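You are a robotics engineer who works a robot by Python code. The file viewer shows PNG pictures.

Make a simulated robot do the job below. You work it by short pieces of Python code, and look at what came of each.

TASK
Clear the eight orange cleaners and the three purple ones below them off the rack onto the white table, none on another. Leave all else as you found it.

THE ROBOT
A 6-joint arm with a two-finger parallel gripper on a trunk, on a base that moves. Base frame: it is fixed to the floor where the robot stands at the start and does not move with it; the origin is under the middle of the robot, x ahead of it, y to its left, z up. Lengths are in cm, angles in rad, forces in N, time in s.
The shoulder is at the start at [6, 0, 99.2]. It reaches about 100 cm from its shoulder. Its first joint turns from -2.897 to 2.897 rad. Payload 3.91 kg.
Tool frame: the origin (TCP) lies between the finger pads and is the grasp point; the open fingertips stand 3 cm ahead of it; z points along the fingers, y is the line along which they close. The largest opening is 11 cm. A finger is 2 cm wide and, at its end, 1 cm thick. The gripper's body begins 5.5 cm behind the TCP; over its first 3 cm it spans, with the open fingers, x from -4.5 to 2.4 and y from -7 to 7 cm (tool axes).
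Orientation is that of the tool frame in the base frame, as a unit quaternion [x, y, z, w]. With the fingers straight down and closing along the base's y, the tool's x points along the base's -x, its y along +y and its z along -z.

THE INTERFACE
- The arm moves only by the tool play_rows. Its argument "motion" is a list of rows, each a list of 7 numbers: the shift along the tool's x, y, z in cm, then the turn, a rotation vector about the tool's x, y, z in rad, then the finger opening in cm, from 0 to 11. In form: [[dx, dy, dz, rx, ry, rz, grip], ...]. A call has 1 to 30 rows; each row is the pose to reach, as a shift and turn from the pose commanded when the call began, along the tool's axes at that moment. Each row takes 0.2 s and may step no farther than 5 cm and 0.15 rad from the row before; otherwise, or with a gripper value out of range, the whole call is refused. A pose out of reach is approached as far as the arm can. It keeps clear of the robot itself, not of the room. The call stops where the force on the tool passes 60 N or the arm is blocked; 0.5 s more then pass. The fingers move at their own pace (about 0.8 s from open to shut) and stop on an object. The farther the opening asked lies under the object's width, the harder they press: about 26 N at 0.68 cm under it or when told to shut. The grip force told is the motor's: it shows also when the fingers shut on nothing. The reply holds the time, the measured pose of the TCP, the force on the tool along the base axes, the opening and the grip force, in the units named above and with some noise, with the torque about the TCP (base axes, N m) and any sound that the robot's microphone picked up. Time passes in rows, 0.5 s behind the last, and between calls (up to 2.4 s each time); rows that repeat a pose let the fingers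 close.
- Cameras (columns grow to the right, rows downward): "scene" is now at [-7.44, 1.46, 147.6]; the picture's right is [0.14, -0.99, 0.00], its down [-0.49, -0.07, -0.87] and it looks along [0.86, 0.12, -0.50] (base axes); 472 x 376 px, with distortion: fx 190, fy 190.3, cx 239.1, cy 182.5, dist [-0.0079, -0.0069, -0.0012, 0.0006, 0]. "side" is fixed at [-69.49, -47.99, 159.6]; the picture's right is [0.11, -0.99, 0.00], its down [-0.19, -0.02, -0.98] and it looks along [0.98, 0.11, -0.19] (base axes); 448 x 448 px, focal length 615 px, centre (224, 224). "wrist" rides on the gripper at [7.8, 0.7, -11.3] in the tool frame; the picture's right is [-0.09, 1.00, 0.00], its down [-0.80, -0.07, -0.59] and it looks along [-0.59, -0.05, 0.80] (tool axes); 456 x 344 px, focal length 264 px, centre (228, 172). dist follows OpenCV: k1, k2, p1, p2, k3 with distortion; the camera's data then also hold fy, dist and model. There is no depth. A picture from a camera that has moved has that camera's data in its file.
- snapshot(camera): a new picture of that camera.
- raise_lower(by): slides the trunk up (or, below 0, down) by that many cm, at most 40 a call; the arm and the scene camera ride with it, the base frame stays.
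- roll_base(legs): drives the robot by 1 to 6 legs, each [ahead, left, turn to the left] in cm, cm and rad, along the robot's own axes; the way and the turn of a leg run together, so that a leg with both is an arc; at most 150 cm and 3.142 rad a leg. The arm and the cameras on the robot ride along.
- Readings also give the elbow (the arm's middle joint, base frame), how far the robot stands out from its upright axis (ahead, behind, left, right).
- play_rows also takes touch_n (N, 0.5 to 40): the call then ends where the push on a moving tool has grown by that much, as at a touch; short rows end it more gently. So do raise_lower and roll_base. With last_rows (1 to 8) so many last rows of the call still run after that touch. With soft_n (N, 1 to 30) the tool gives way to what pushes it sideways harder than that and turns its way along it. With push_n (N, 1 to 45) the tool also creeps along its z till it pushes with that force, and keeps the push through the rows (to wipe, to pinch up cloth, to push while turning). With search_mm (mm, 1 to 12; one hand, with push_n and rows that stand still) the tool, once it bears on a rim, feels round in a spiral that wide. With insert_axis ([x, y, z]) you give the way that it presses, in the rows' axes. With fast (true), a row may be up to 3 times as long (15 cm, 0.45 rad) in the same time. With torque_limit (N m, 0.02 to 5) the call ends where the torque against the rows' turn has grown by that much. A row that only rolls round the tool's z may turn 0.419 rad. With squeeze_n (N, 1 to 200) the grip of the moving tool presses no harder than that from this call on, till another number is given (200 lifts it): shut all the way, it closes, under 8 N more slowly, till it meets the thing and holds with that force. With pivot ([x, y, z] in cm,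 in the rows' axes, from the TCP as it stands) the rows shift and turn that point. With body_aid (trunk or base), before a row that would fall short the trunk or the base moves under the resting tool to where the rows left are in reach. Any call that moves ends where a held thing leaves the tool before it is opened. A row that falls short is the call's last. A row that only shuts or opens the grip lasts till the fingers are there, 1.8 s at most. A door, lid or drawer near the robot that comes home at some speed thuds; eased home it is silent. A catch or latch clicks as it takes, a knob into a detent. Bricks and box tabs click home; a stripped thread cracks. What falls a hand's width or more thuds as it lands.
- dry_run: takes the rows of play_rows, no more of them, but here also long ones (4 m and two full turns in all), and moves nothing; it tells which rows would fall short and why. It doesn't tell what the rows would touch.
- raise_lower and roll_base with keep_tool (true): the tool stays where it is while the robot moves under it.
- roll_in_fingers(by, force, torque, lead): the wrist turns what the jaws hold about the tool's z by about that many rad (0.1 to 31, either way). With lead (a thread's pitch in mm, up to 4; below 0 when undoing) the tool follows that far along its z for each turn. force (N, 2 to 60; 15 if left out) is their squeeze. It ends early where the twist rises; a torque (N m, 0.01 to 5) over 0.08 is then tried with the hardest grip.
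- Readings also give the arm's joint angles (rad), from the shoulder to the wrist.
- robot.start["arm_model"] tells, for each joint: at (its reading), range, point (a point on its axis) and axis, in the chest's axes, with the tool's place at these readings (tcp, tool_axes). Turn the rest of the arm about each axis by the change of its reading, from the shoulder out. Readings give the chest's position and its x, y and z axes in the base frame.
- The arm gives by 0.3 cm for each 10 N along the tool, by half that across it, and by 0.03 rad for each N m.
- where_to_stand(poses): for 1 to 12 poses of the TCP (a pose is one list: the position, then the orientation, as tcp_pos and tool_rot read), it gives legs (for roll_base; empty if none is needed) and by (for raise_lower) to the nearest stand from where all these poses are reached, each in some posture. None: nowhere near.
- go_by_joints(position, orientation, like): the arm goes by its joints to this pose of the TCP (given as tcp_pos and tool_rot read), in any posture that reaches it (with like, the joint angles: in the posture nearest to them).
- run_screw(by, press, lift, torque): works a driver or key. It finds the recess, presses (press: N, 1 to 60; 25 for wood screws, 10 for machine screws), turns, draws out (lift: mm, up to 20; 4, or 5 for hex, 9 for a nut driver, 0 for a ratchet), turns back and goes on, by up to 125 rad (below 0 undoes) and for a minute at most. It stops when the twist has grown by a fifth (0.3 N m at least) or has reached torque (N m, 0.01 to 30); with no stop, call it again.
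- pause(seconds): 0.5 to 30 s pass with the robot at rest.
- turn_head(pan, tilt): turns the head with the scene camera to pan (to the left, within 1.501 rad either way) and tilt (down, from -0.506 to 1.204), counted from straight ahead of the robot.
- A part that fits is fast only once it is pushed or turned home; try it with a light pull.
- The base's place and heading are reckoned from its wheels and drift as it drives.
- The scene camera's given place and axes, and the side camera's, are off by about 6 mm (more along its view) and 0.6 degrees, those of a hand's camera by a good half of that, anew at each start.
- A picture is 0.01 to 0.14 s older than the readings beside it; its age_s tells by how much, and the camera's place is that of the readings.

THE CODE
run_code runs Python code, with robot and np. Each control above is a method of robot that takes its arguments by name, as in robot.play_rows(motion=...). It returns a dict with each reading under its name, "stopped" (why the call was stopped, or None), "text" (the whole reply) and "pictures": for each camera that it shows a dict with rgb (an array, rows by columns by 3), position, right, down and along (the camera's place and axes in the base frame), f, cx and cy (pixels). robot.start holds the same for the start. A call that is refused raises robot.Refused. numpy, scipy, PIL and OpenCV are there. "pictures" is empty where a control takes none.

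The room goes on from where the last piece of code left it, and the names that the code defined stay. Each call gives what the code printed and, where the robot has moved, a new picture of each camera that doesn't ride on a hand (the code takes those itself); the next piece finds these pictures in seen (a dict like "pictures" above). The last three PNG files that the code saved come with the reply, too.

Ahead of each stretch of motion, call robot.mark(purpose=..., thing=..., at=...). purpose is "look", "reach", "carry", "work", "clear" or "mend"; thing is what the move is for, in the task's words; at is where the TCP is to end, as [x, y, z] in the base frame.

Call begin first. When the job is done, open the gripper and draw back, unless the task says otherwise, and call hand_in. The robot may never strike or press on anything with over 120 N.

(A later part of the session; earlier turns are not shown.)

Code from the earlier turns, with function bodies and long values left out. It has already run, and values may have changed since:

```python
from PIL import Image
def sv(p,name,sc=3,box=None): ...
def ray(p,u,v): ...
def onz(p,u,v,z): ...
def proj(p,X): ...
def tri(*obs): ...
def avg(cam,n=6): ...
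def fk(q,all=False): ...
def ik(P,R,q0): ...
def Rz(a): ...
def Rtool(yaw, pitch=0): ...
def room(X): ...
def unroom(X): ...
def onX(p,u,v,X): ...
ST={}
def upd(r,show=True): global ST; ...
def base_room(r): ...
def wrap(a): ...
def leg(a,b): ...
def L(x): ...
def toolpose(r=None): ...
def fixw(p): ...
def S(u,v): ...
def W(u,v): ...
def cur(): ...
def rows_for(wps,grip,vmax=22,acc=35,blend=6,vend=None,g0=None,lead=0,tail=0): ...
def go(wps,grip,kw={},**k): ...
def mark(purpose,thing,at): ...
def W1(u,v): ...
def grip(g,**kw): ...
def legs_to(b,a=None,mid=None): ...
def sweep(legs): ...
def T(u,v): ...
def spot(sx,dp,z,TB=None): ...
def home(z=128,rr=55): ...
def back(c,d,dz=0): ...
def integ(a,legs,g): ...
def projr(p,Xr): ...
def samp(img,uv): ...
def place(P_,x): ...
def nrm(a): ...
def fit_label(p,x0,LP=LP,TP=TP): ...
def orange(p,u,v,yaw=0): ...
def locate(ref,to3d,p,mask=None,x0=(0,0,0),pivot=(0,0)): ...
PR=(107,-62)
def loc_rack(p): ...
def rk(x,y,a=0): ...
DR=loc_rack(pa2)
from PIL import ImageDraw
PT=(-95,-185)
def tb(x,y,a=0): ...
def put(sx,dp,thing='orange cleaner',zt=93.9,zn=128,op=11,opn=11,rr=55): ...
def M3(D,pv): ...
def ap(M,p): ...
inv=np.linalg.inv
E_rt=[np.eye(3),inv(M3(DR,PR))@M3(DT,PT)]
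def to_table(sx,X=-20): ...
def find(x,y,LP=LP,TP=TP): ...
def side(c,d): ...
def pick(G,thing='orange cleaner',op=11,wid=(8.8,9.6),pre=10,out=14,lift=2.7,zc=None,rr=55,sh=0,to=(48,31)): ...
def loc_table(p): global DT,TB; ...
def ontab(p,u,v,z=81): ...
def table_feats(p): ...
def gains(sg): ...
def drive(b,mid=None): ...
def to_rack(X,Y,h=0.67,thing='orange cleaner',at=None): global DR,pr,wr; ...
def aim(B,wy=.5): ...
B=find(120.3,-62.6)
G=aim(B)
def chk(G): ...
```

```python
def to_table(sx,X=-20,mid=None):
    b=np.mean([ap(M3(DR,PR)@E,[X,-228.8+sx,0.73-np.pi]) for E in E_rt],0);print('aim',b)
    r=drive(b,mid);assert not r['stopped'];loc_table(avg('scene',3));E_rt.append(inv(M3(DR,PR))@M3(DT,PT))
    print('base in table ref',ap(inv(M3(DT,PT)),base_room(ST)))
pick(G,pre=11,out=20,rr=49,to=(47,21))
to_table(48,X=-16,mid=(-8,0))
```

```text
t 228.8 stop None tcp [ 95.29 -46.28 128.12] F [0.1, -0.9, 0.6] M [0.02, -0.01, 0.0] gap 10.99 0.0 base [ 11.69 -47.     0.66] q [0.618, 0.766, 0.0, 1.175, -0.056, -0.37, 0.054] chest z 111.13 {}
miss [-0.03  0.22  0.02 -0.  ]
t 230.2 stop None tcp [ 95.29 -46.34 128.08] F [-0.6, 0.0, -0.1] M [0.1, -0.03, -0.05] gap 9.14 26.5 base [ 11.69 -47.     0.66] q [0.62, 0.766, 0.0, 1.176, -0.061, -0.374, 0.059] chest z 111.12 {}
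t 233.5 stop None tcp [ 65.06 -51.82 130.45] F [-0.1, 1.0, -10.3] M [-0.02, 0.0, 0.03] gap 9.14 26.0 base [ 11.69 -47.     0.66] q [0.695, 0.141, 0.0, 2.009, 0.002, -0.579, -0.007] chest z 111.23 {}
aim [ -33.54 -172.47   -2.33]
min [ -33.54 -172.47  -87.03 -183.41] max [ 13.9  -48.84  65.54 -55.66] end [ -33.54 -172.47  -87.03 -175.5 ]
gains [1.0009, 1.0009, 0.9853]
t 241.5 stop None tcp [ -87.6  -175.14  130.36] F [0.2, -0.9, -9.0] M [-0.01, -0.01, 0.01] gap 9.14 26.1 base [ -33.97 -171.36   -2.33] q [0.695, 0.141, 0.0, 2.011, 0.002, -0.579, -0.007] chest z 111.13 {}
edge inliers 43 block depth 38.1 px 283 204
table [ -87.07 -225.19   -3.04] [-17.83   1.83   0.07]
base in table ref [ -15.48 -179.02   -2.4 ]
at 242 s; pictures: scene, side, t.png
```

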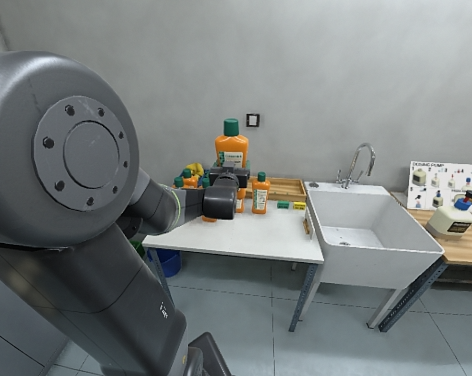

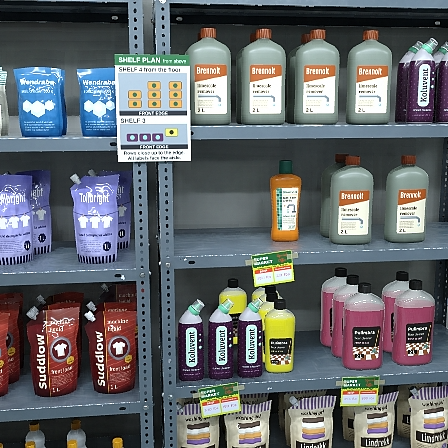

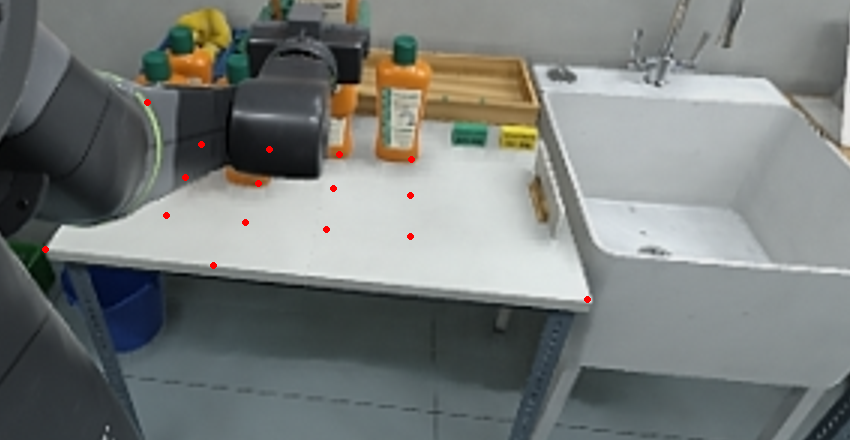

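```python
put(46.3,21.7,zt=93.95)
sv(avg('scene',1),'a.png',3,(120,160,380,300))
to_rack(33,-74.5,at=[120.5,-78,128])
B=find(120.5,-78);G=aim(B)
chk(G);chk(back(G,1,2.7))
```

```text
t 245.2 stop None tcp [-113.55 -181.08   95.44] F [-0.8, 0.4, -10.4] M [0.04, -0.01, -0.01] gap 9.14 26.0 base [ -33.96 -171.37   -2.33] q [0.634, 1.264, 0.0, 1.302, 0.096, -1.0, -0.056] chest z 111.09 {}
t 246.9 stop stopped in row 6: the force on the tool changed by as much as was asked; the commanded pose now lies on the row's line, as far along as the tool got tcp [-113.48 -181.08   94.  ] F [-0.1, 0.0, -5.8] M [-0.07, 0.0, -0.02] gap 9.14 25.7 base [ -33.96 -171.37   -2.33] q [0.635, 1.295, 0.0, 1.29, 0.084, -1.018, -0.044] chest z 111.09 {}
t 247.8 stop None tcp [-113.47 -181.18   93.96] F [-0.8, 0.2, 0.6] M [-0.01, 0.01, 0.0] gap 10.98 0.1 base [ -33.96 -171.37   -2.33] q [0.634, 1.297, 0.0, 1.288, 0.086, -1.018, -0.045] chest z 111.23 {}
t 251.7 stop None tcp [ -93.52 -175.75  127.76] F [0.2, -0.5, 0.8] M [0.02, 0.05, 0.02] gap 10.98 0.0 base [ -33.96 -171.37   -2.33] q [0.688, 0.316, 0.0, 1.897, 0.03, -0.644, -0.024] chest z 111.25 {}
aim [  3.86 -63.12   0.74]
min [ -32.56 -170.63  -91.91 -192.64] max [  7.65 -63.11  65.13 -62.94] end [  3.87 -63.11  63.59 -62.94]
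gains [1.0025, 1.0025, 0.9901]
t 259.8 stop None tcp [ 60.5  -60.8  127.82] F [-0.3, -0.4, 0.6] M [0.02, 0.0, -0.03] gap 10.98 0.0 base [  0.63 -63.2    0.79] q [0.688, 0.316, 0.0, 1.897, 0.031, -0.642, -0.024] chest z 111.25 {}
shift [-29.814, 18.164, 0.081] inliers 705 of 1111
base in rack ref [ 29.12 -75.1    0.7 ]
expected [ 91.94 -58.69   0.06]
bottle [92.286, -58.81, 0.1, 0.035] ncc 0.875 ref [120.84 -78.15   0.02]
outline centre [-0.03 -0.03 -0.05 -0.05] width [8.75 9.05 9.4  9.8 ]
label-based [ 92.29 -58.87] outline-based y -58.84728551590047
q [ 0.71  0.96  0.    0.81 -0.02 -0.2   0.02] 0.0
q [ 0.71  0.91  0.    0.82 -0.03 -0.17  0.03] 0.0
at 260 s; pictures: scene, side, a.png, w.png
```

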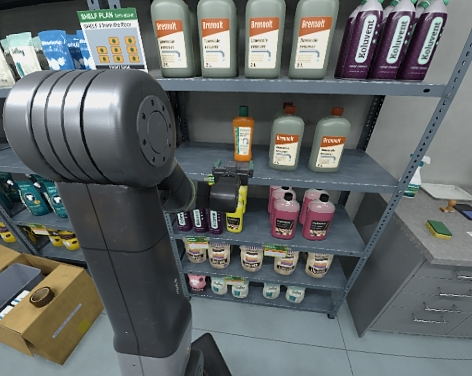

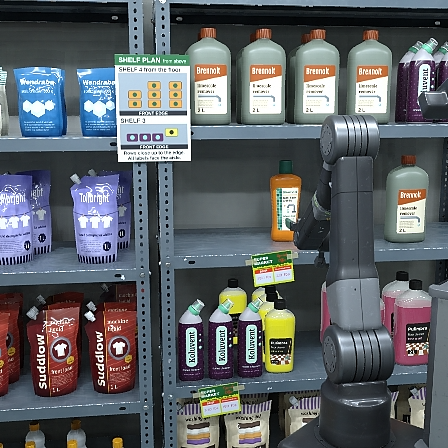

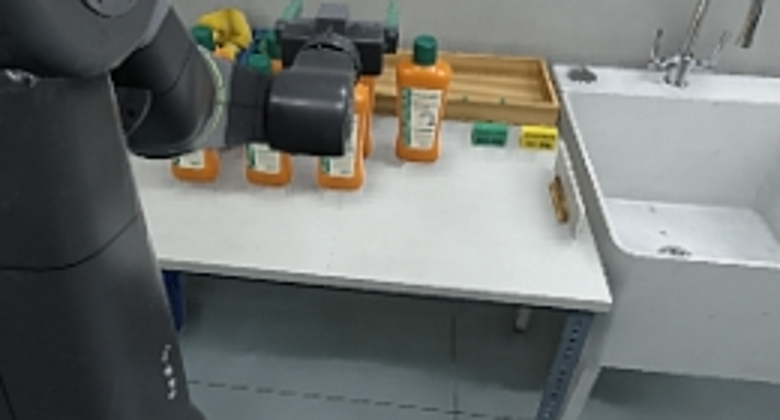

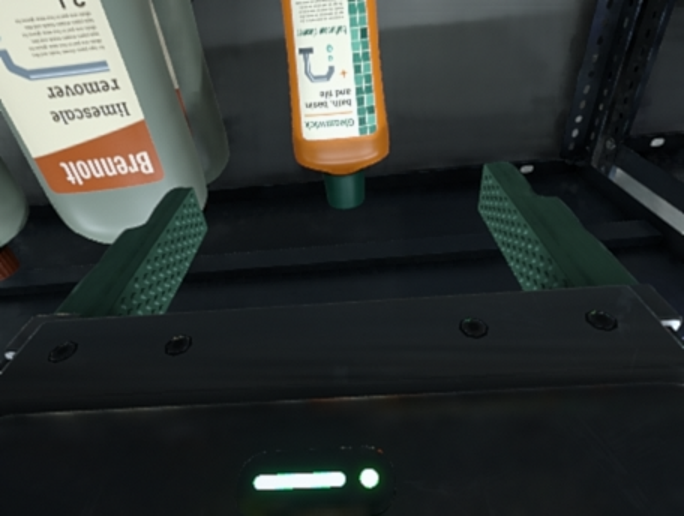

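```python
pick(G,pre=16,out=24,rr=54,to=(61,21))
to_table(62,X=-16)
```

```text
t 263.8 stop None tcp [ 92.27 -58.7  128.12] F [-0.5, 0.1, 0.8] M [0.03, 0.0, 0.01] gap 10.98 0.0 base [  0.63 -63.2    0.79] q [0.703, 0.939, 0.0, 0.833, 0.014, -0.202, -0.012] chest z 111.2 {}
miss [-0.02  0.16  0.02  0.  ]
t 264.8 stop None tcp [ 92.22 -58.82 128.29] F [0.5, -1.6, 1.0] M [-0.01, -0.09, -0.07] gap 9.19 25.5 base [  0.64 -63.2    0.79] q [0.703, 0.939, 0.0, 0.833, 0.012, -0.206, -0.012] chest z 111.2 {}
t 267.8 stop None tcp [ 59.2  -60.83 130.34] F [0.2, 0.5, -9.1] M [0.0, -0.06, 0.02] gap 9.19 26.1 base [  0.64 -63.2    0.79] q [0.695, 0.241, 0.0, 1.901, 0.007, -0.569, -0.005] chest z 111.04 {}
aim [ -37.16 -157.66   -2.32]
min [ -37.16 -157.67  -95.6  -182.29] max [  3.44 -64.51  60.63 -64.42] end [ -37.16 -157.67  -95.6  -162.21]
gains [1.0001, 1.0001, 0.9854]
t 275.8 stop None tcp [ -92.93 -166.37  130.35] F [0.2, 0.5, -9.4] M [-0.01, 0.05, -0.01] gap 9.19 25.9 base [ -35.41 -159.85   -2.28] q [0.693, 0.239, 0.0, 1.901, 0.009, -0.569, -0.007] chest z 111.1 {}
edge inliers 40 block depth 38.4 px 269 202
table [ -87.15 -226.08   -3.02] [-18.7    0.44   0.09]
base in table ref [ -14.77 -167.63   -2.37]
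at 276 s; pictures: scene, side, t.png
```

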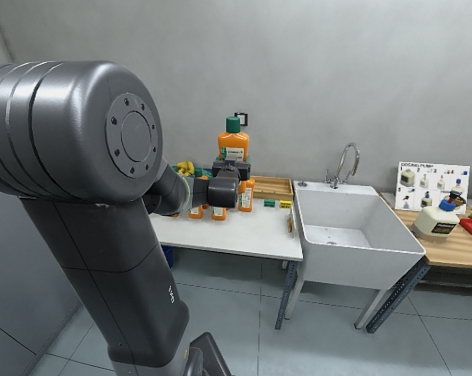

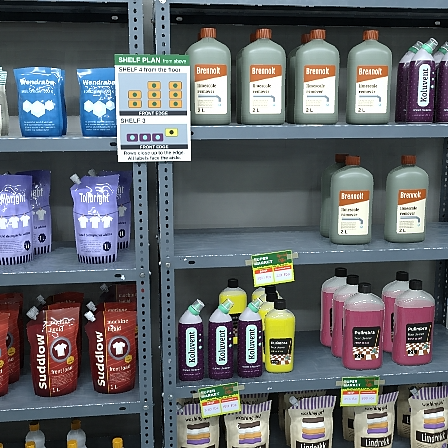

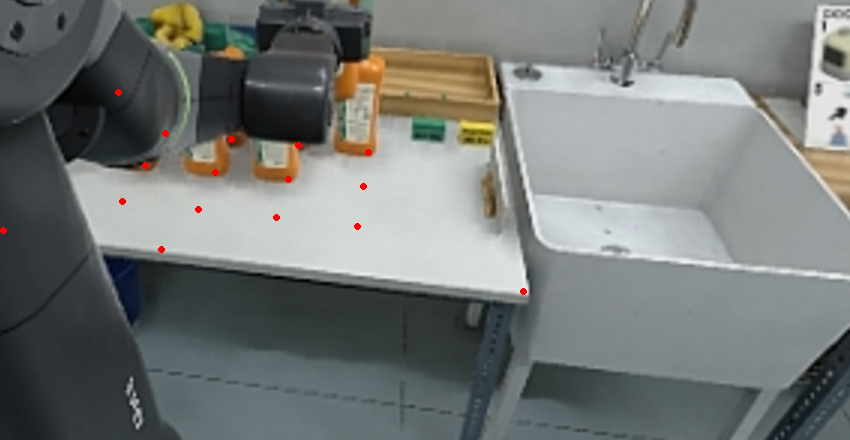

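```python
put(60.4,21.7,zt=94.1,zn=96,rr=52)
sv(avg('scene',1),'a.png',3,(120,160,380,300))
to_rack(27,-51.5,thing='purple cleaner',at=[107,-54.5,85.5])
sv(wr,'w.png',3);sv(pr,'b.png',8,(170,170,300,280));print(cur())
```

```text
t 279.5 stop None tcp [-116.21 -168.74   95.51] F [-0.4, 0.7, -9.5] M [0.0, 0.04, 0.0] gap 9.19 26.3 base [ -35.41 -159.84   -2.28] q [0.707, 1.281, 0.0, 1.251, 0.038, -0.962, -0.023] chest z 111.18 {}
t 281.1 stop stopped in row 5: the force on the tool changed by as much as was asked; the commanded pose now lies on the row's line, as far along as the tool got tcp [-116.07 -168.74   94.16] F [0.1, -0.9, -7.5] M [-0.01, 0.05, 0.0] gap 9.19 26.1 base [ -35.41 -159.84   -2.28] q [0.705, 1.307, 0.0, 1.236, 0.042, -0.974, -0.023] chest z 111.17 {}
t 282.2 stop None tcp [-116.12 -168.84   94.15] F [-0.4, -1.4, -1.0] M [0.01, 0.02, 0.01] gap 10.98 0.0 base [ -35.41 -159.84   -2.28] q [0.705, 1.309, 0.0, 1.234, 0.04, -0.974, -0.023] chest z 111.23 {}
t 284.9 stop None tcp [ -91.83 -166.5    96.  ] F [-0.2, 0.0, -0.2] M [0.01, -0.02, 0.01] gap 10.98 0.1 base [ -35.41 -159.84   -2.28] q [0.682, 1.19, 0.0, 1.988, 0.023, -1.609, -0.003] chest z 111.1 {}
aim [ -7.28 -39.86   0.76]
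min [ -34.   -158.89  -90.13 -176.86] max [ -1.13 -39.86  52.41 -38.78] end [ -7.28 -39.86  49.53 -38.78]
gains [1.002, 1.002, 0.9918]
t 292.9 stop None tcp [ 51.95 -41.16  95.94] F [0.2, -0.6, -0.2] M [-0.01, 0.0, 0.02] gap 10.98 0.0 base [ -4.74 -40.57   0.73] q [0.684, 1.19, 0.0, 1.988, 0.021, -1.611, -0.003] chest z 111.05 {}
shift [-33.851, 18.763, 0.078] inliers 233 of 754
base in rack ref [ 29.55 -53.27   0.65]
[ 51.95 -41.16  95.94   0.03]
at 293 s; pictures: scene, side, a.png, w.png, b.png
```

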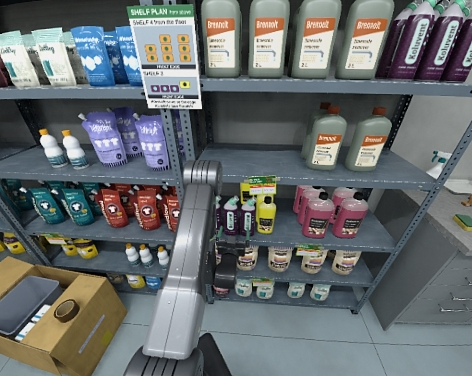

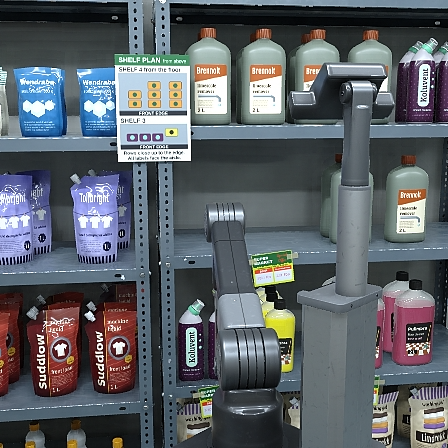

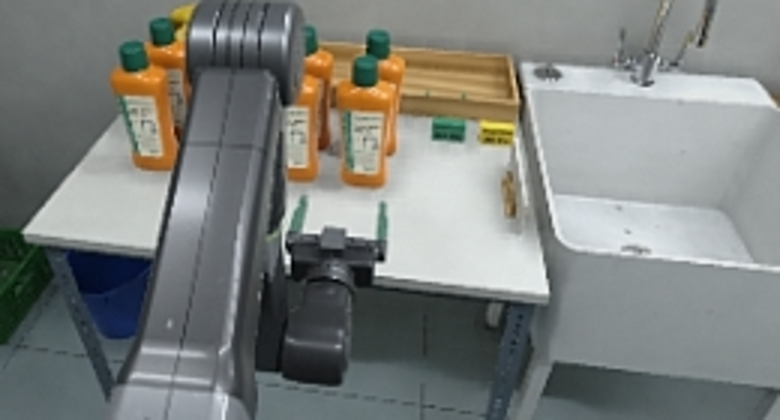

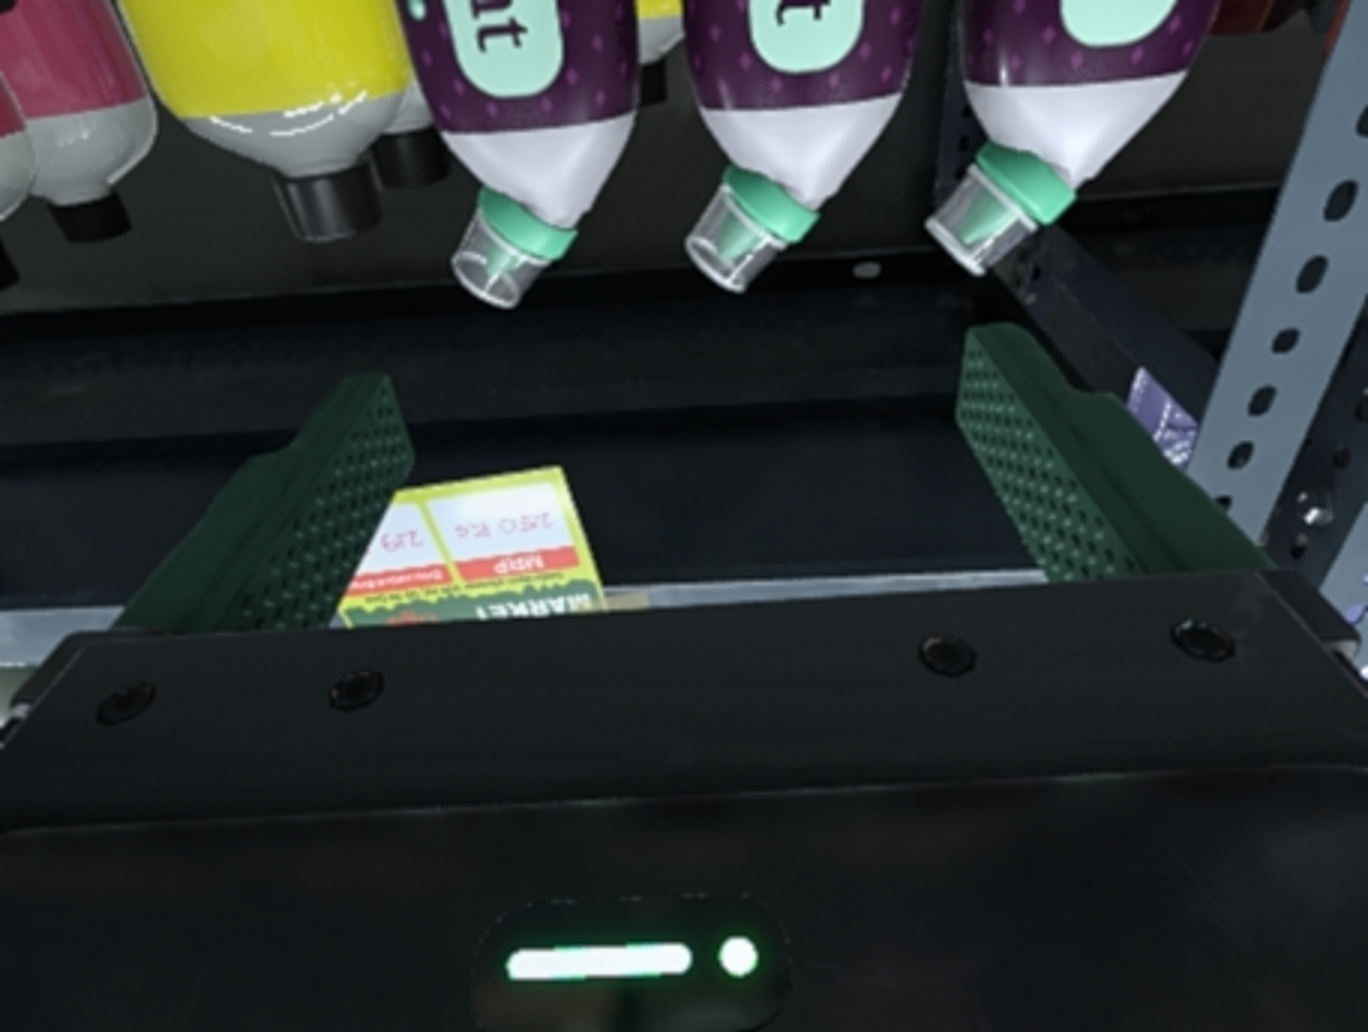

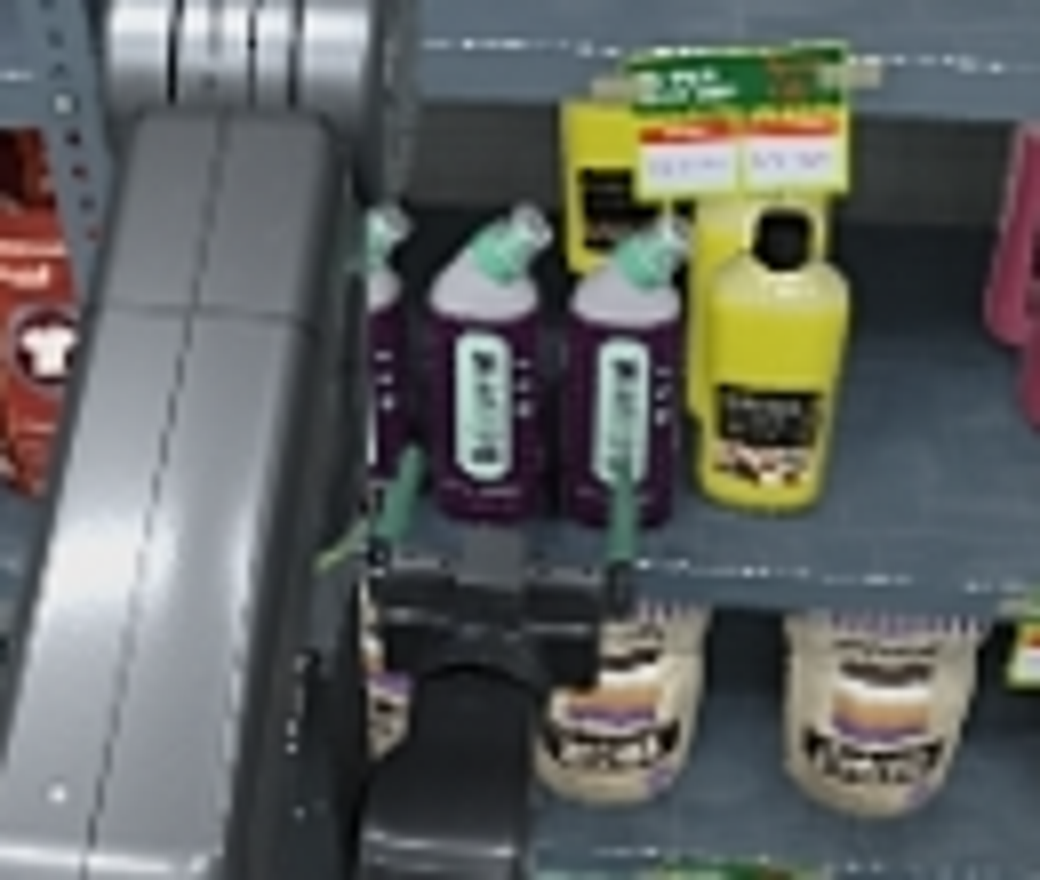

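```python
wp0=wr;pp0=pr;DRp0=DR.copy()
S=lambda u,v:(pr,170+u/8-.5,170+v/8-.5);W=lambda u,v:(wp0,u/3,v/3)
for n,a,b in [('oval2',S(484,335),W(798,73)),('oval3',S(624,340),W(512,97)),('sleeve2',S(485,320),W(797,107)),('sleeve3',S(626,326),W(522,131)),('tag',S(638,198),W(562,466))]:
    X,e=tri(a,b);print(n,room(X),e)
print('shelf edge',room(onz(*S(750,568),72.5)),'base',room(onz(*S(480,524),72.5)),'yellow base',room(onz(*S(760,514),72.5)),room(onz(*S(700,490),72.5)))
for X in [71,72,73]:
    print(X,np.array([onX(*W(u,v),X)[1:] for u,v in [(396,3),(637,3),(684,3),(921,3),(960,3),(1216,3)]]).T)
print(rk(102.8,-54))
```

```text
oval2 [ 69.92 -36.09  92.4 ] [0.46, 0.46]
oval3 [ 70.36 -45.56  92.41] [0.53, 0.53]
sleeve2 [ 70.22 -36.11  93.46] [0.43, 0.43]
sleeve3 [ 70.59 -45.57  93.48] [0.44, 0.44]
tag [ 68.2  -46.18 105.67] [0.37, 0.37]
shelf edge [ 69.89 -54.78  72.5 ] base [ 71.5  -34.52  72.5 ] yellow base [ 75.25 -55.4   72.5 ] [ 77.13 -50.77  72.5 ]
71 [[-49.32 -41.61 -40.09 -32.39 -31.12 -22.68]
 [ 89.38  90.05  90.18  90.86  90.97  91.71]]
72 [[-49.61 -41.64 -40.07 -32.12 -30.8  -22.09]
 [ 89.41  90.11  90.25  90.94  91.06  91.82]]
73 [[-49.89 -41.67 -40.05 -31.85 -30.49 -21.5 ]
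 [ 89.45  90.17  90.31  91.03  91.15  91.94]]
[ 68.34 -35.59   0.08]
at 293 s; pictures: none, as the robot has not moved
```

```python
G=np.array([72,-36.1,86.8,0.06])
mark('reach','purple cleaner',G)
go([back(G,13),back(G,8)],8.7,blend=8,vmax=16,acc=25)
wp1=fixw(avg('wrist',6));cp1=cur();print(cp1);sv(wp1,'w.png',3)
im=(255*(wp1['rgb']/255)**.55);sv(im,'b.png',3)
```

```text
t 295.2 stop None tcp [ 64.06 -36.61  86.59] F [-0.3, -0.2, -0.3] M [0.01, 0.03, -0.04] gap 8.69 0.1 base [ -4.74 -40.57   0.73] q [0.609, 1.407, 0.0, 1.536, 0.061, -1.375, -0.014] chest z 111.05 {}
[ 64.06 -36.61  86.59   0.06]
at 295 s; pictures: scene, side, w.png, b.png
```

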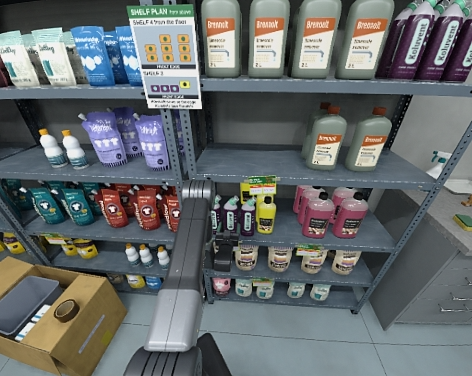

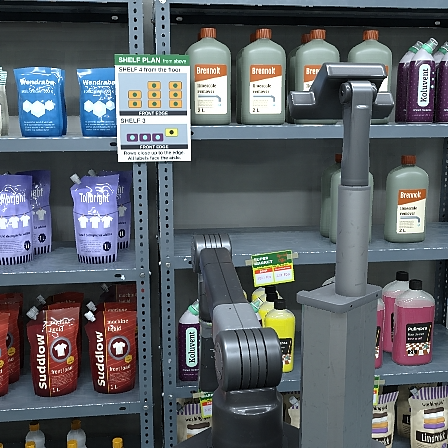

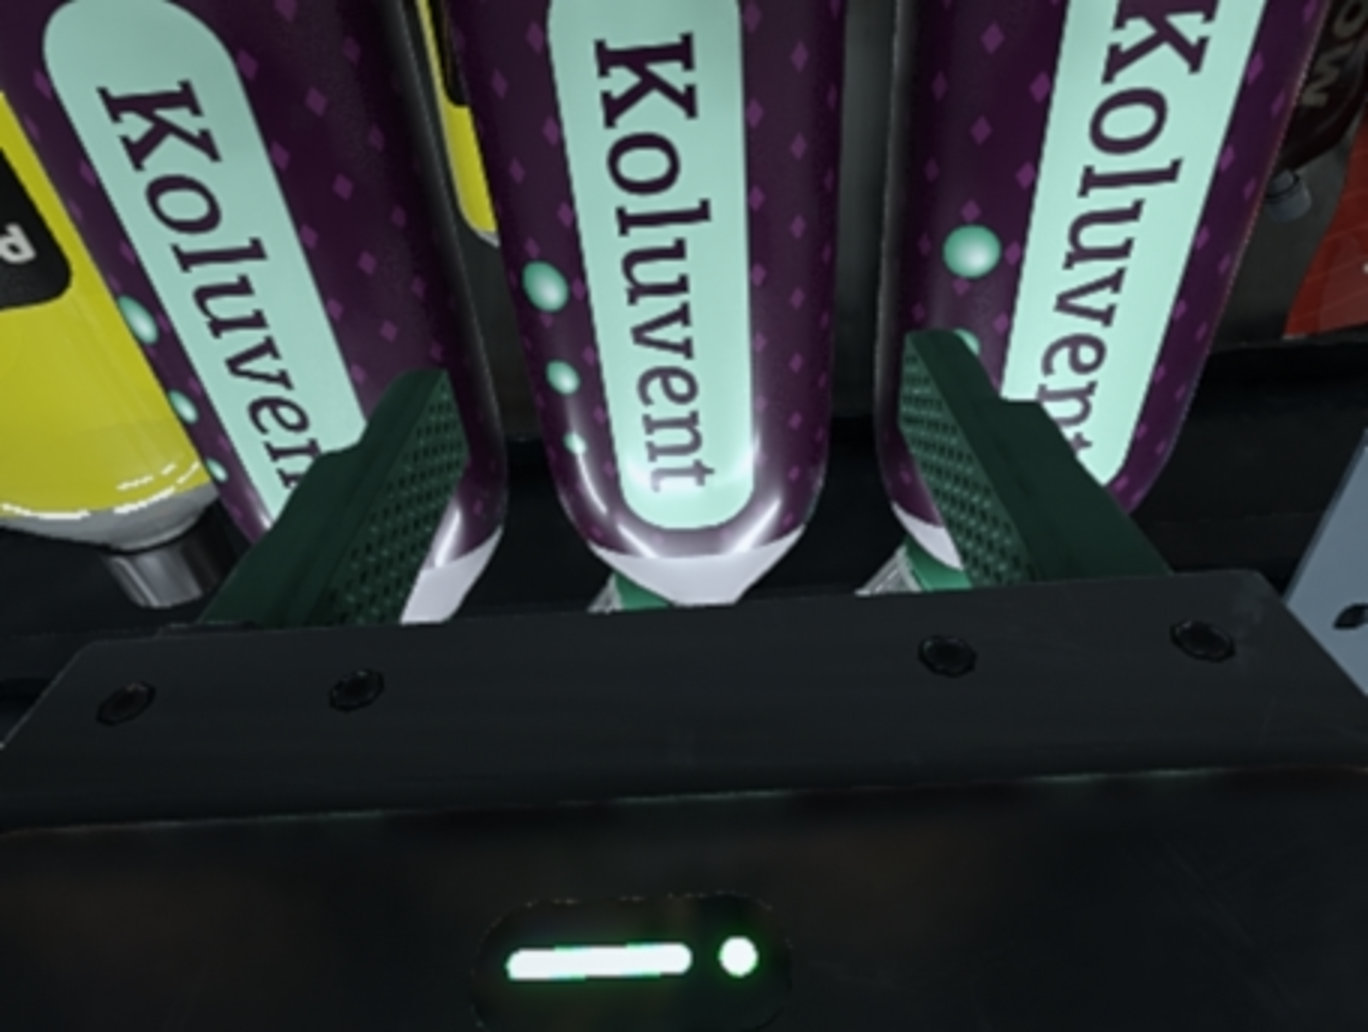

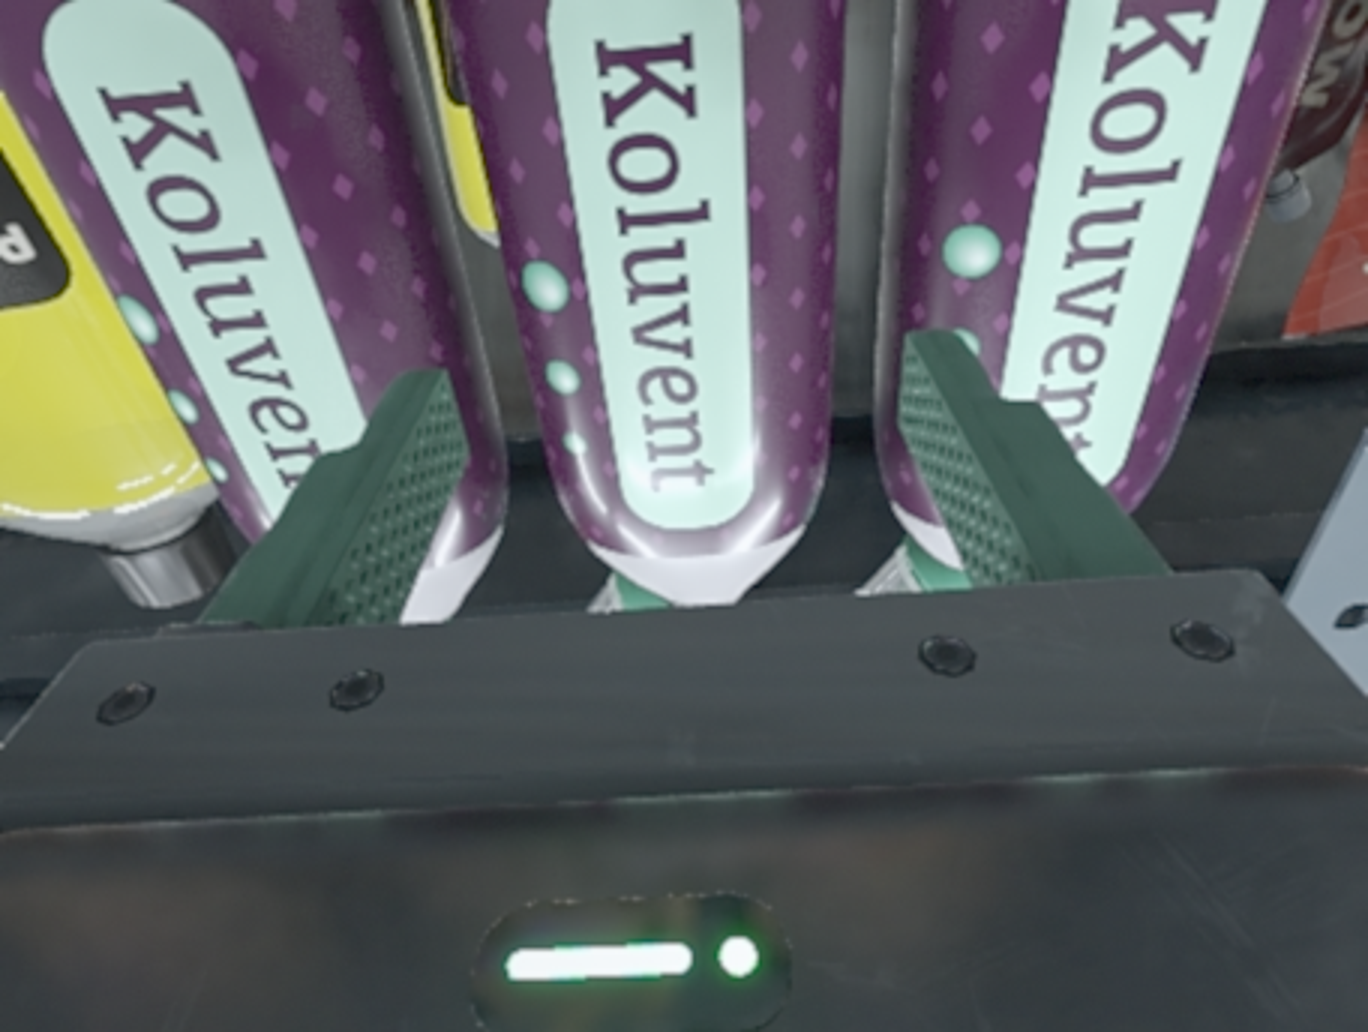

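```python
def fw(p): q=dict(p);q['position']=p['position']+0.8*p['along'];return q
P,R=toolpose();a0=fw(wp0);a1=fw(wp1)
def tl(X): return R.T@(X-P)
def ontool(p,u,v,ax,val):
    o,d=ray(p,u/3,v/3);o=tl(o);d=R.T@d;return o+d*(val-o[ax])/d[ax]
print('fingers');print(np.array([ontool(a1,u,v,0,1) for u,v in [(907,334),(958,330),(1002,400),(1040,403),(1168,572),(1030,580),(446,371),(398,377),(355,447),(318,455),(200,622),(318,622)]]))
for n,a,b in [('oval2',(798,73),(690,528)),('sleeve2',(797,107),(693,557)),('t',(826,6),(714,470)),('sl1',(968,87),(890,505)),('ycap',(340,241),(175,608))]:
    X,e=tri((a0,a[0]/3,a[1]/3),(a1,b[0]/3,b[1]/3));print(n,tl(X),room(X),e)
for z in [8,8.7,9.4]:
    print(z)
    for row in [[(455,215),(494,212),(839,185),(887,180),(1268,150)],[(487,345),(526,342),(833,315),(879,312),(1228,285)]]:
        print(np.array([ontool(a1,u,v,2,z)[:2] for u,v in row]).T)
```

```text
fingers
[[ 1.    4.2   2.2 ]
 [ 1.    5.08  2.19]
 [ 1.    5.02 -0.35]
 [ 1.    5.51 -0.52]
 [ 1.    5.53 -4.31]
 [ 1.    4.07 -4.29]
 [ 1.   -4.03  2.26]
 [ 1.   -4.89  2.18]
 [ 1.   -4.86 -0.23]
 [ 1.   -5.4  -0.39]
 [ 1.   -5.42 -4.07]
 [ 1.   -3.94 -4.2 ]]
oval2 [-6.29 -0.29  6.67] [ 70.73 -36.46  92.89] [0.09, 0.09]
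sleeve2 [-7.3  -0.31  6.64] [ 70.7  -36.48  93.89] [0.11, 0.11]
t [-4.49  0.55  6.74] [ 70.75 -35.63  91.08] [0.04, 0.04]
sl1 [-7.48  5.75  8.64] [ 72.32 -30.31  94.06] [0.03, 0.03]
ycap [-11.58 -19.82  10.89] [ 76.16 -55.68  98.24] [0.07, 0.07]
8
[[ 2.21  2.19  2.07  2.08  1.96]
 [-4.9  -3.99  3.9   4.97 13.28]]
[[-1.02 -1.03 -1.   -1.03 -1.1 ]
 [-4.93 -3.92  3.83  4.97 13.37]]
8.7
[[ 2.03  2.01  1.89  1.9   1.78]
 [-5.11 -4.17  4.01  5.13 13.75]]
[[-1.32 -1.33 -1.3  -1.33 -1.4 ]
 [-5.14 -4.1   3.94  5.12 13.84]]
9.4
[[ 1.85  1.83  1.71  1.72  1.59]
 [-5.32 -4.35  4.13  5.28 14.21]]
[[-1.62 -1.63 -1.6  -1.63 -1.7 ]
 [-5.35 -4.27  4.06  5.27 14.3 ]]
at 295 s; pictures: none, as the robot has not moved
```

```python
print(np.array([ontool(a1,u,v,0,-7.3)[1:] for u,v in [(588,541),(610,552),(640,557),(693,557),(745,552),(780,542),(798,532),(807,522)]]).T)
print(np.array([ontool(a1,u,v,0,-7.3)[1:] for u,v in [(425,569),(460,560),(485,545),(502,524),(890,503),(905,515),(940,526)]]).T)
def rect(p,zc,name,yr=(-22,16),xr=(-17,6),sc=30):
    y=np.arange(yr[1],yr[0],-1/sc);x=np.arange(xr[0],xr[1],1/sc);Yg,Xg=np.meshgrid(y,x)
    Pw=P+np.stack([Xg.ravel(),Yg.ravel(),0*Xg.ravel()+zc],1)@R.T
    d=Pw-p['position'];uv=np.stack([d@p['right'],d@p['down']],1)/(d@p['along'])[:,None]*p['f']+[p['cx']-.5,p['cy']-.5]
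    im=Image.fromarray((255*(samp(p['rgb'],uv)/255)**.55).reshape(len(x),len(y),3).astype(np.uint8));dr=ImageDraw.Draw(im)
    for yy in range(yr[0],yr[1],2):
        dr.text(((yr[1]-yy)*sc,2),str(yy),fill='red')
        for xx in range(xr[0],xr[1]): dr.ellipse([(yr[1]-yy)*sc-1,(xx-xr[0])*sc-1,(yr[1]-yy)*sc+1,(xx-xr[0])*sc+1],fill='red')
    for xx in range(xr[0],xr[1]): dr.text((2,(xx-xr[0])*sc),'%.1f'%(P[2]-xx),fill='red')
    im.save(name)
rect(a0,9.2,'a.png');rect(a1,9.2,'b.png')
```

```text
[[-3.32 -2.62 -1.72 -0.2   1.28  2.31  2.87  3.18]
 [ 7.69  7.09  6.77  6.6   6.66  7.    7.41  7.85]]
[[-8.06 -7.09 -6.47 -6.14  5.74  6.04  6.89]
 [ 6.9   7.21  7.85  8.86  8.49  7.85  7.22]]
at 295 s; pictures: a.png, b.png
```

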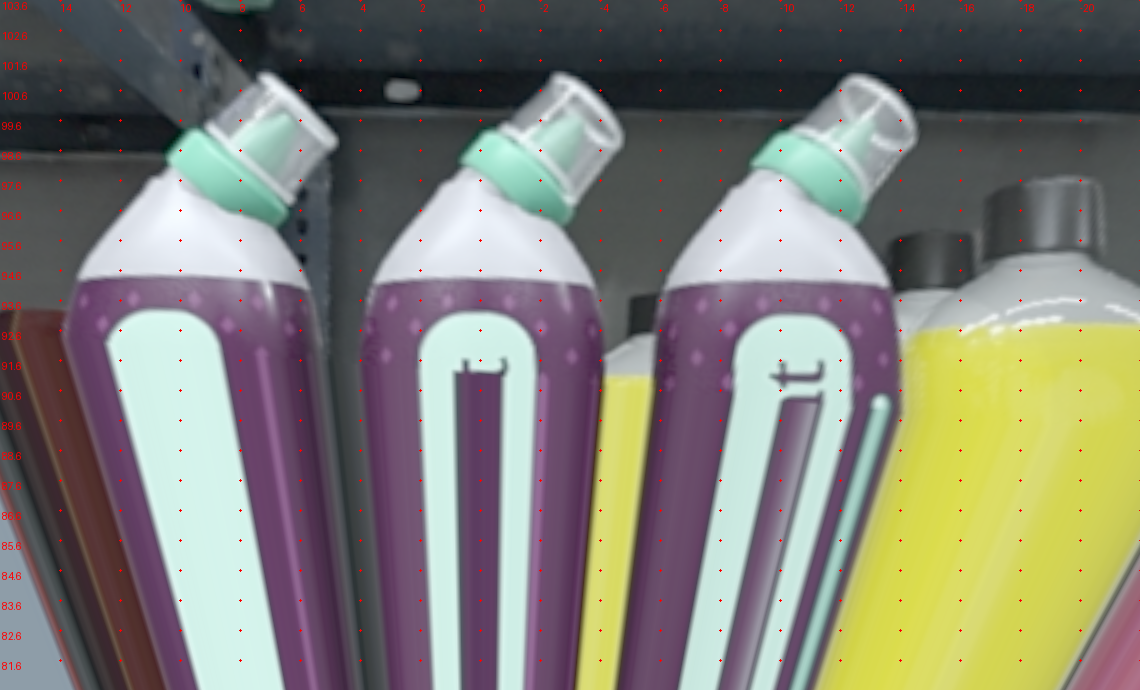

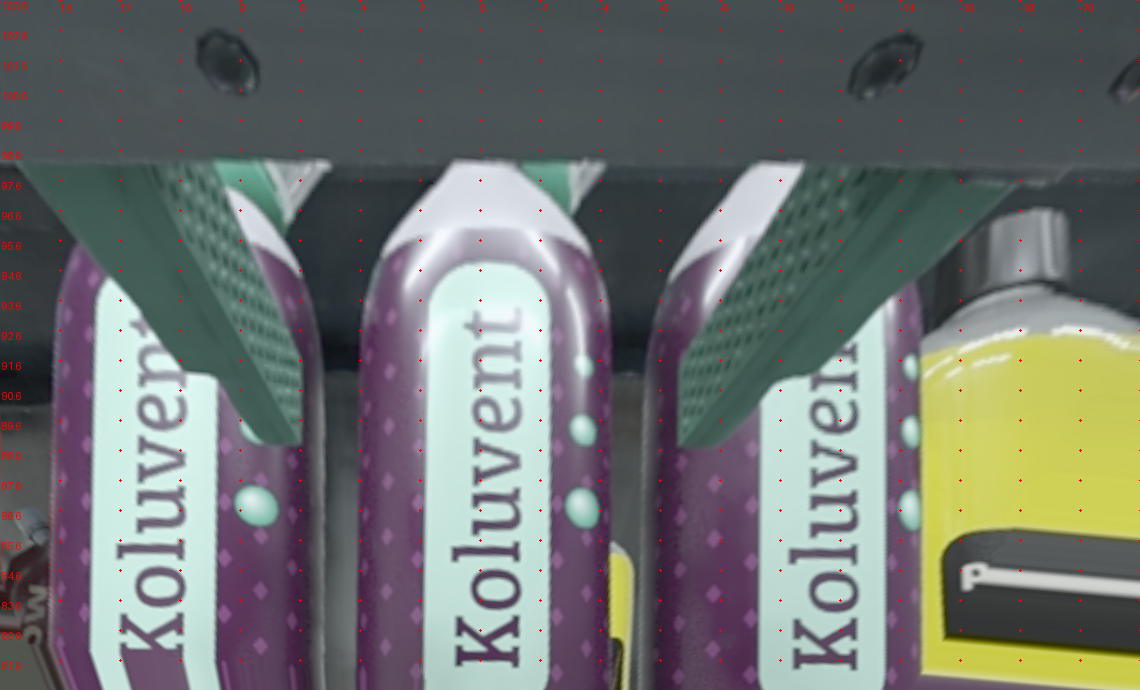

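```python
c=cur();Gp=side(back(c,-7.3),-0.13);Gp[2]=95.2;print(Gp)
mark('reach','purple cleaner',back(Gp,0,-5.7))
go([back(Gp,5.5),Gp],8.25,blend=2.6,vmax=12,acc=25)
wp2=fw(fixw(avg('wrist',4)));sv(255*(wp2['rgb']/255)**.6,'w.png',3);print(cur())
```

```text
[ 71.36 -36.29  95.2    0.06]
t 297.8 stop None tcp [ 71.42 -36.36  95.45] F [-0.1, -0.3, -0.5] M [0.0, -0.01, 0.02] gap 8.27 0.0 base [ -4.75 -40.58   0.73] q [0.621, 1.236, 0.0, 1.428, 0.052, -1.096, -0.026] chest z 111.05 {}
[ 71.42 -36.36  95.45   0.06]
at 298 s; pictures: scene, side, w.png
```

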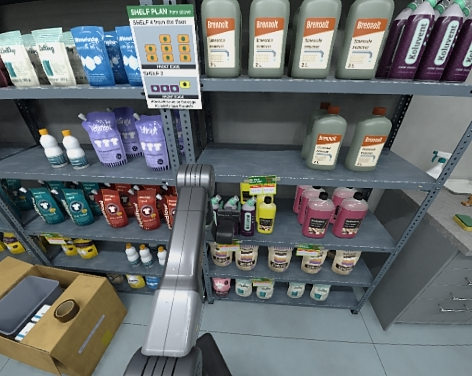

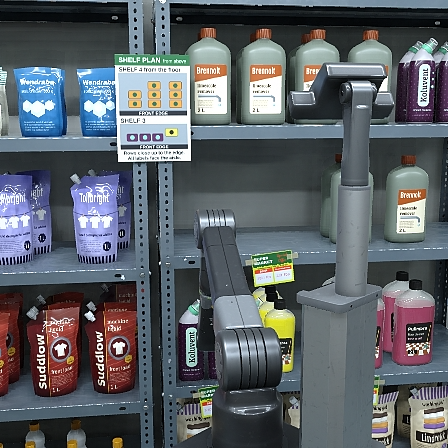

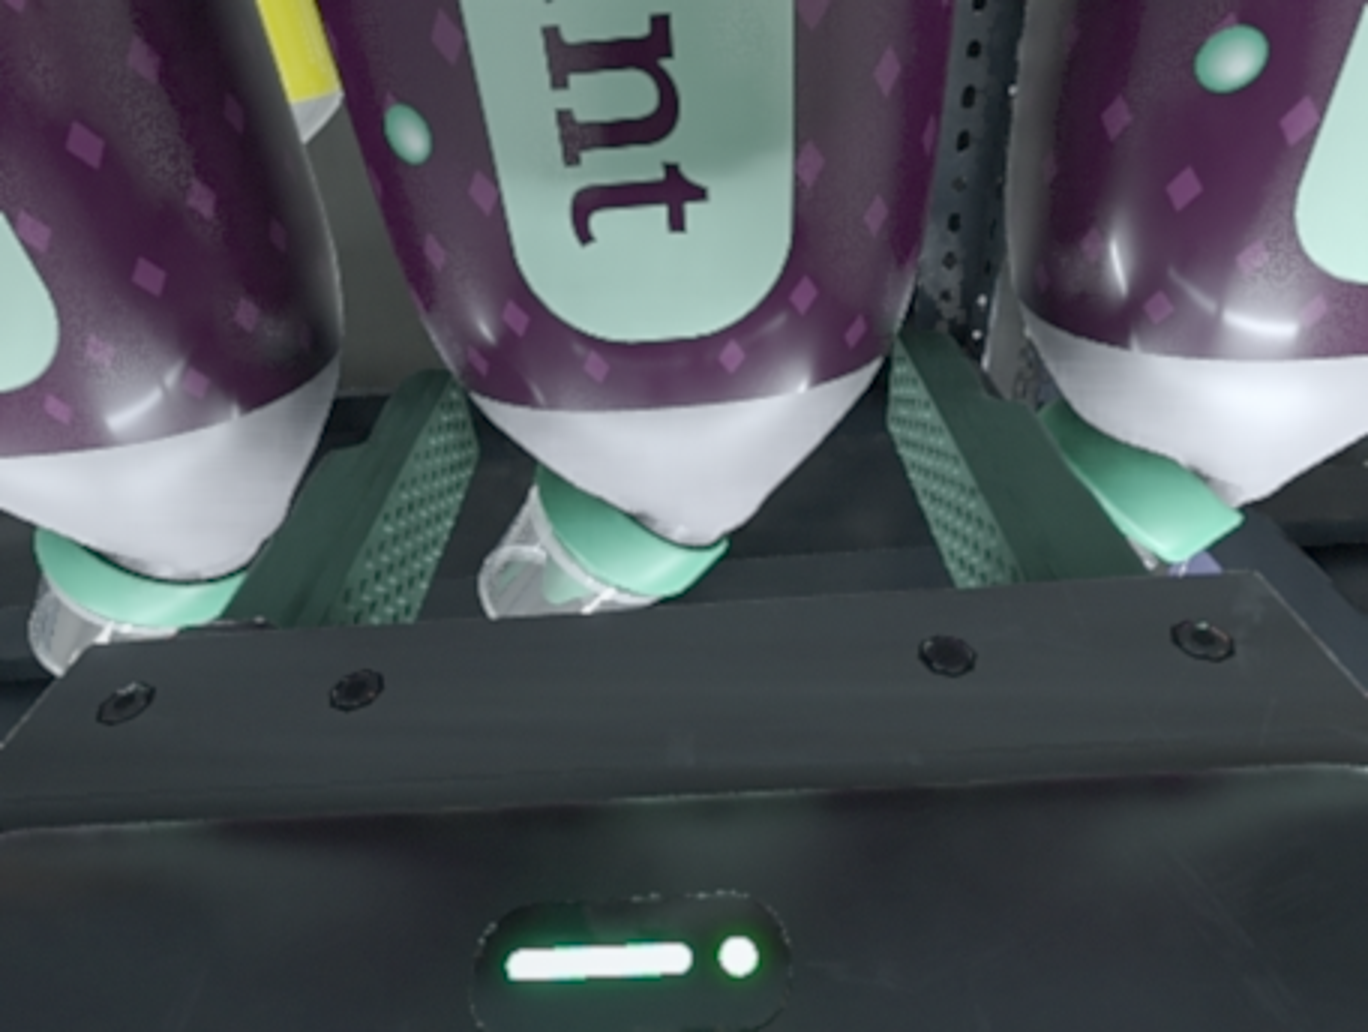

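```python
c=cur();r=go([back(c,0,89.6-c[2])],8.25,vmax=2.5,kw=dict(touch_n=7))
if not r['stopped']: grip(0)
wp3=fw(fixw(avg('wrist',2)));sv(255*(wp3['rgb']/255)**.6,'w.png',2);print(cur())
```

```text
t 300.8 stop None tcp [ 71.35 -36.3   89.63] F [0.6, 0.5, -0.6] M [0.0, 0.01, 0.03] gap 8.27 0.0 base [ -4.74 -40.57   0.73] q [0.62, 1.363, 0.0, 1.361, 0.052, -1.154, -0.016] chest z 111.05 {}
t 302.0 stop None tcp [ 71.31 -36.28  89.59] F [-0.4, 0.0, -0.4] M [0.03, -0.08, -0.02] gap 7.69 25.5 base [ -4.74 -40.57   0.73] q [0.62, 1.365, 0.0, 1.361, 0.052, -1.159, -0.014] chest z 111.05 {}
[ 71.31 -36.28  89.59   0.06]
at 302 s; pictures: scene, side, w.png
```

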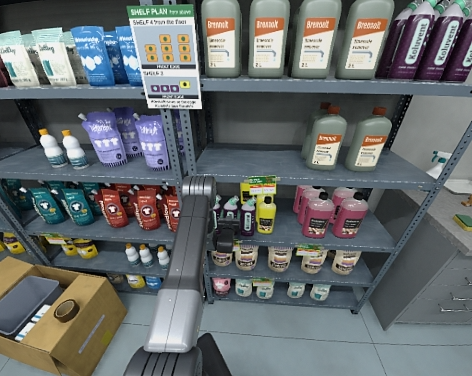

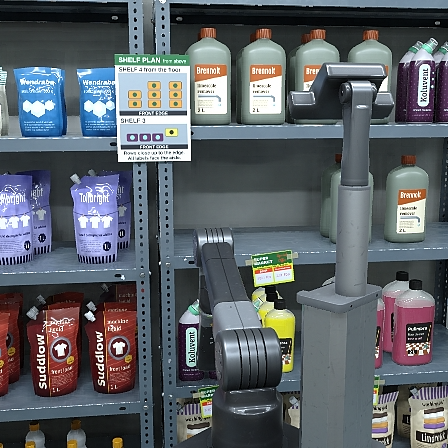

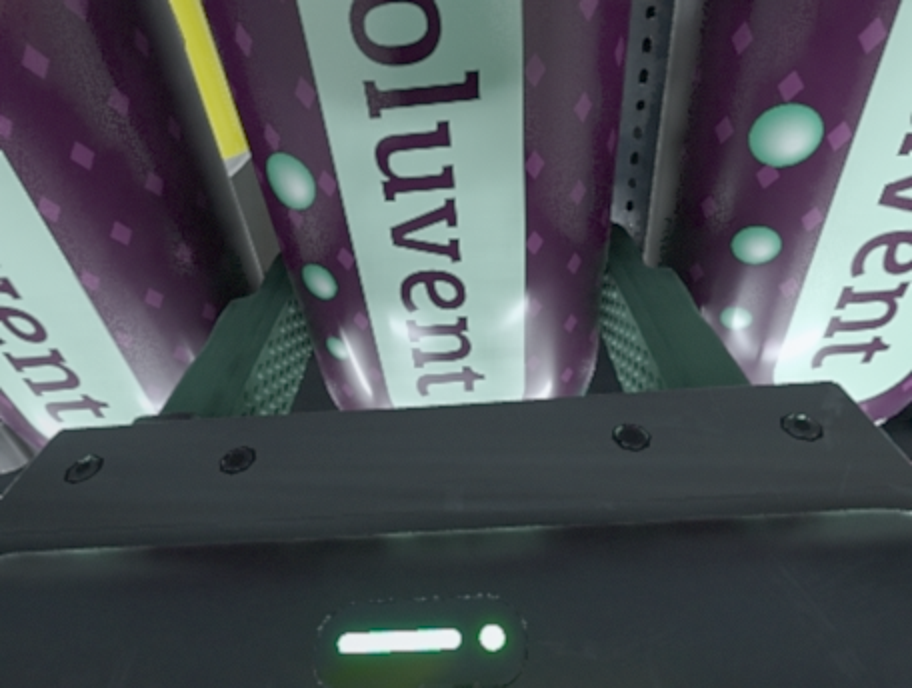

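```python
def carry_mark(thing,sx,dp,z):
    q=spot(sx,dp,z);mark('carry',thing,np.r_[ap(M3(DR,PR)@E_rt[-1],q[[0,1,3]])[:2],z])
carry_mark('purple cleaner',56,9.5,97.3)
c=cur();H=home(104,52)
go([back(c,0,2.7),back(c,16,2.9),H],0,blend=[2,6],vmax=16,acc=20)
wp4=fw(fixw(avg('wrist',2)));sv(255*(wp4['rgb']/255)**.6,'w.png',2)
```

```text
t 305.1 stop None tcp [ 52.08 -41.5  103.98] F [-0.1, 0.2, -8.3] M [-0.05, 0.13, -0.02] gap 7.69 26.2 base [ -4.74 -40.57   0.73] q [0.691, 0.941, 0.0, 2.068, 0.012, -1.435, -0.003] chest z 111.04 {}
at 305 s; pictures: scene, side, w.png
```

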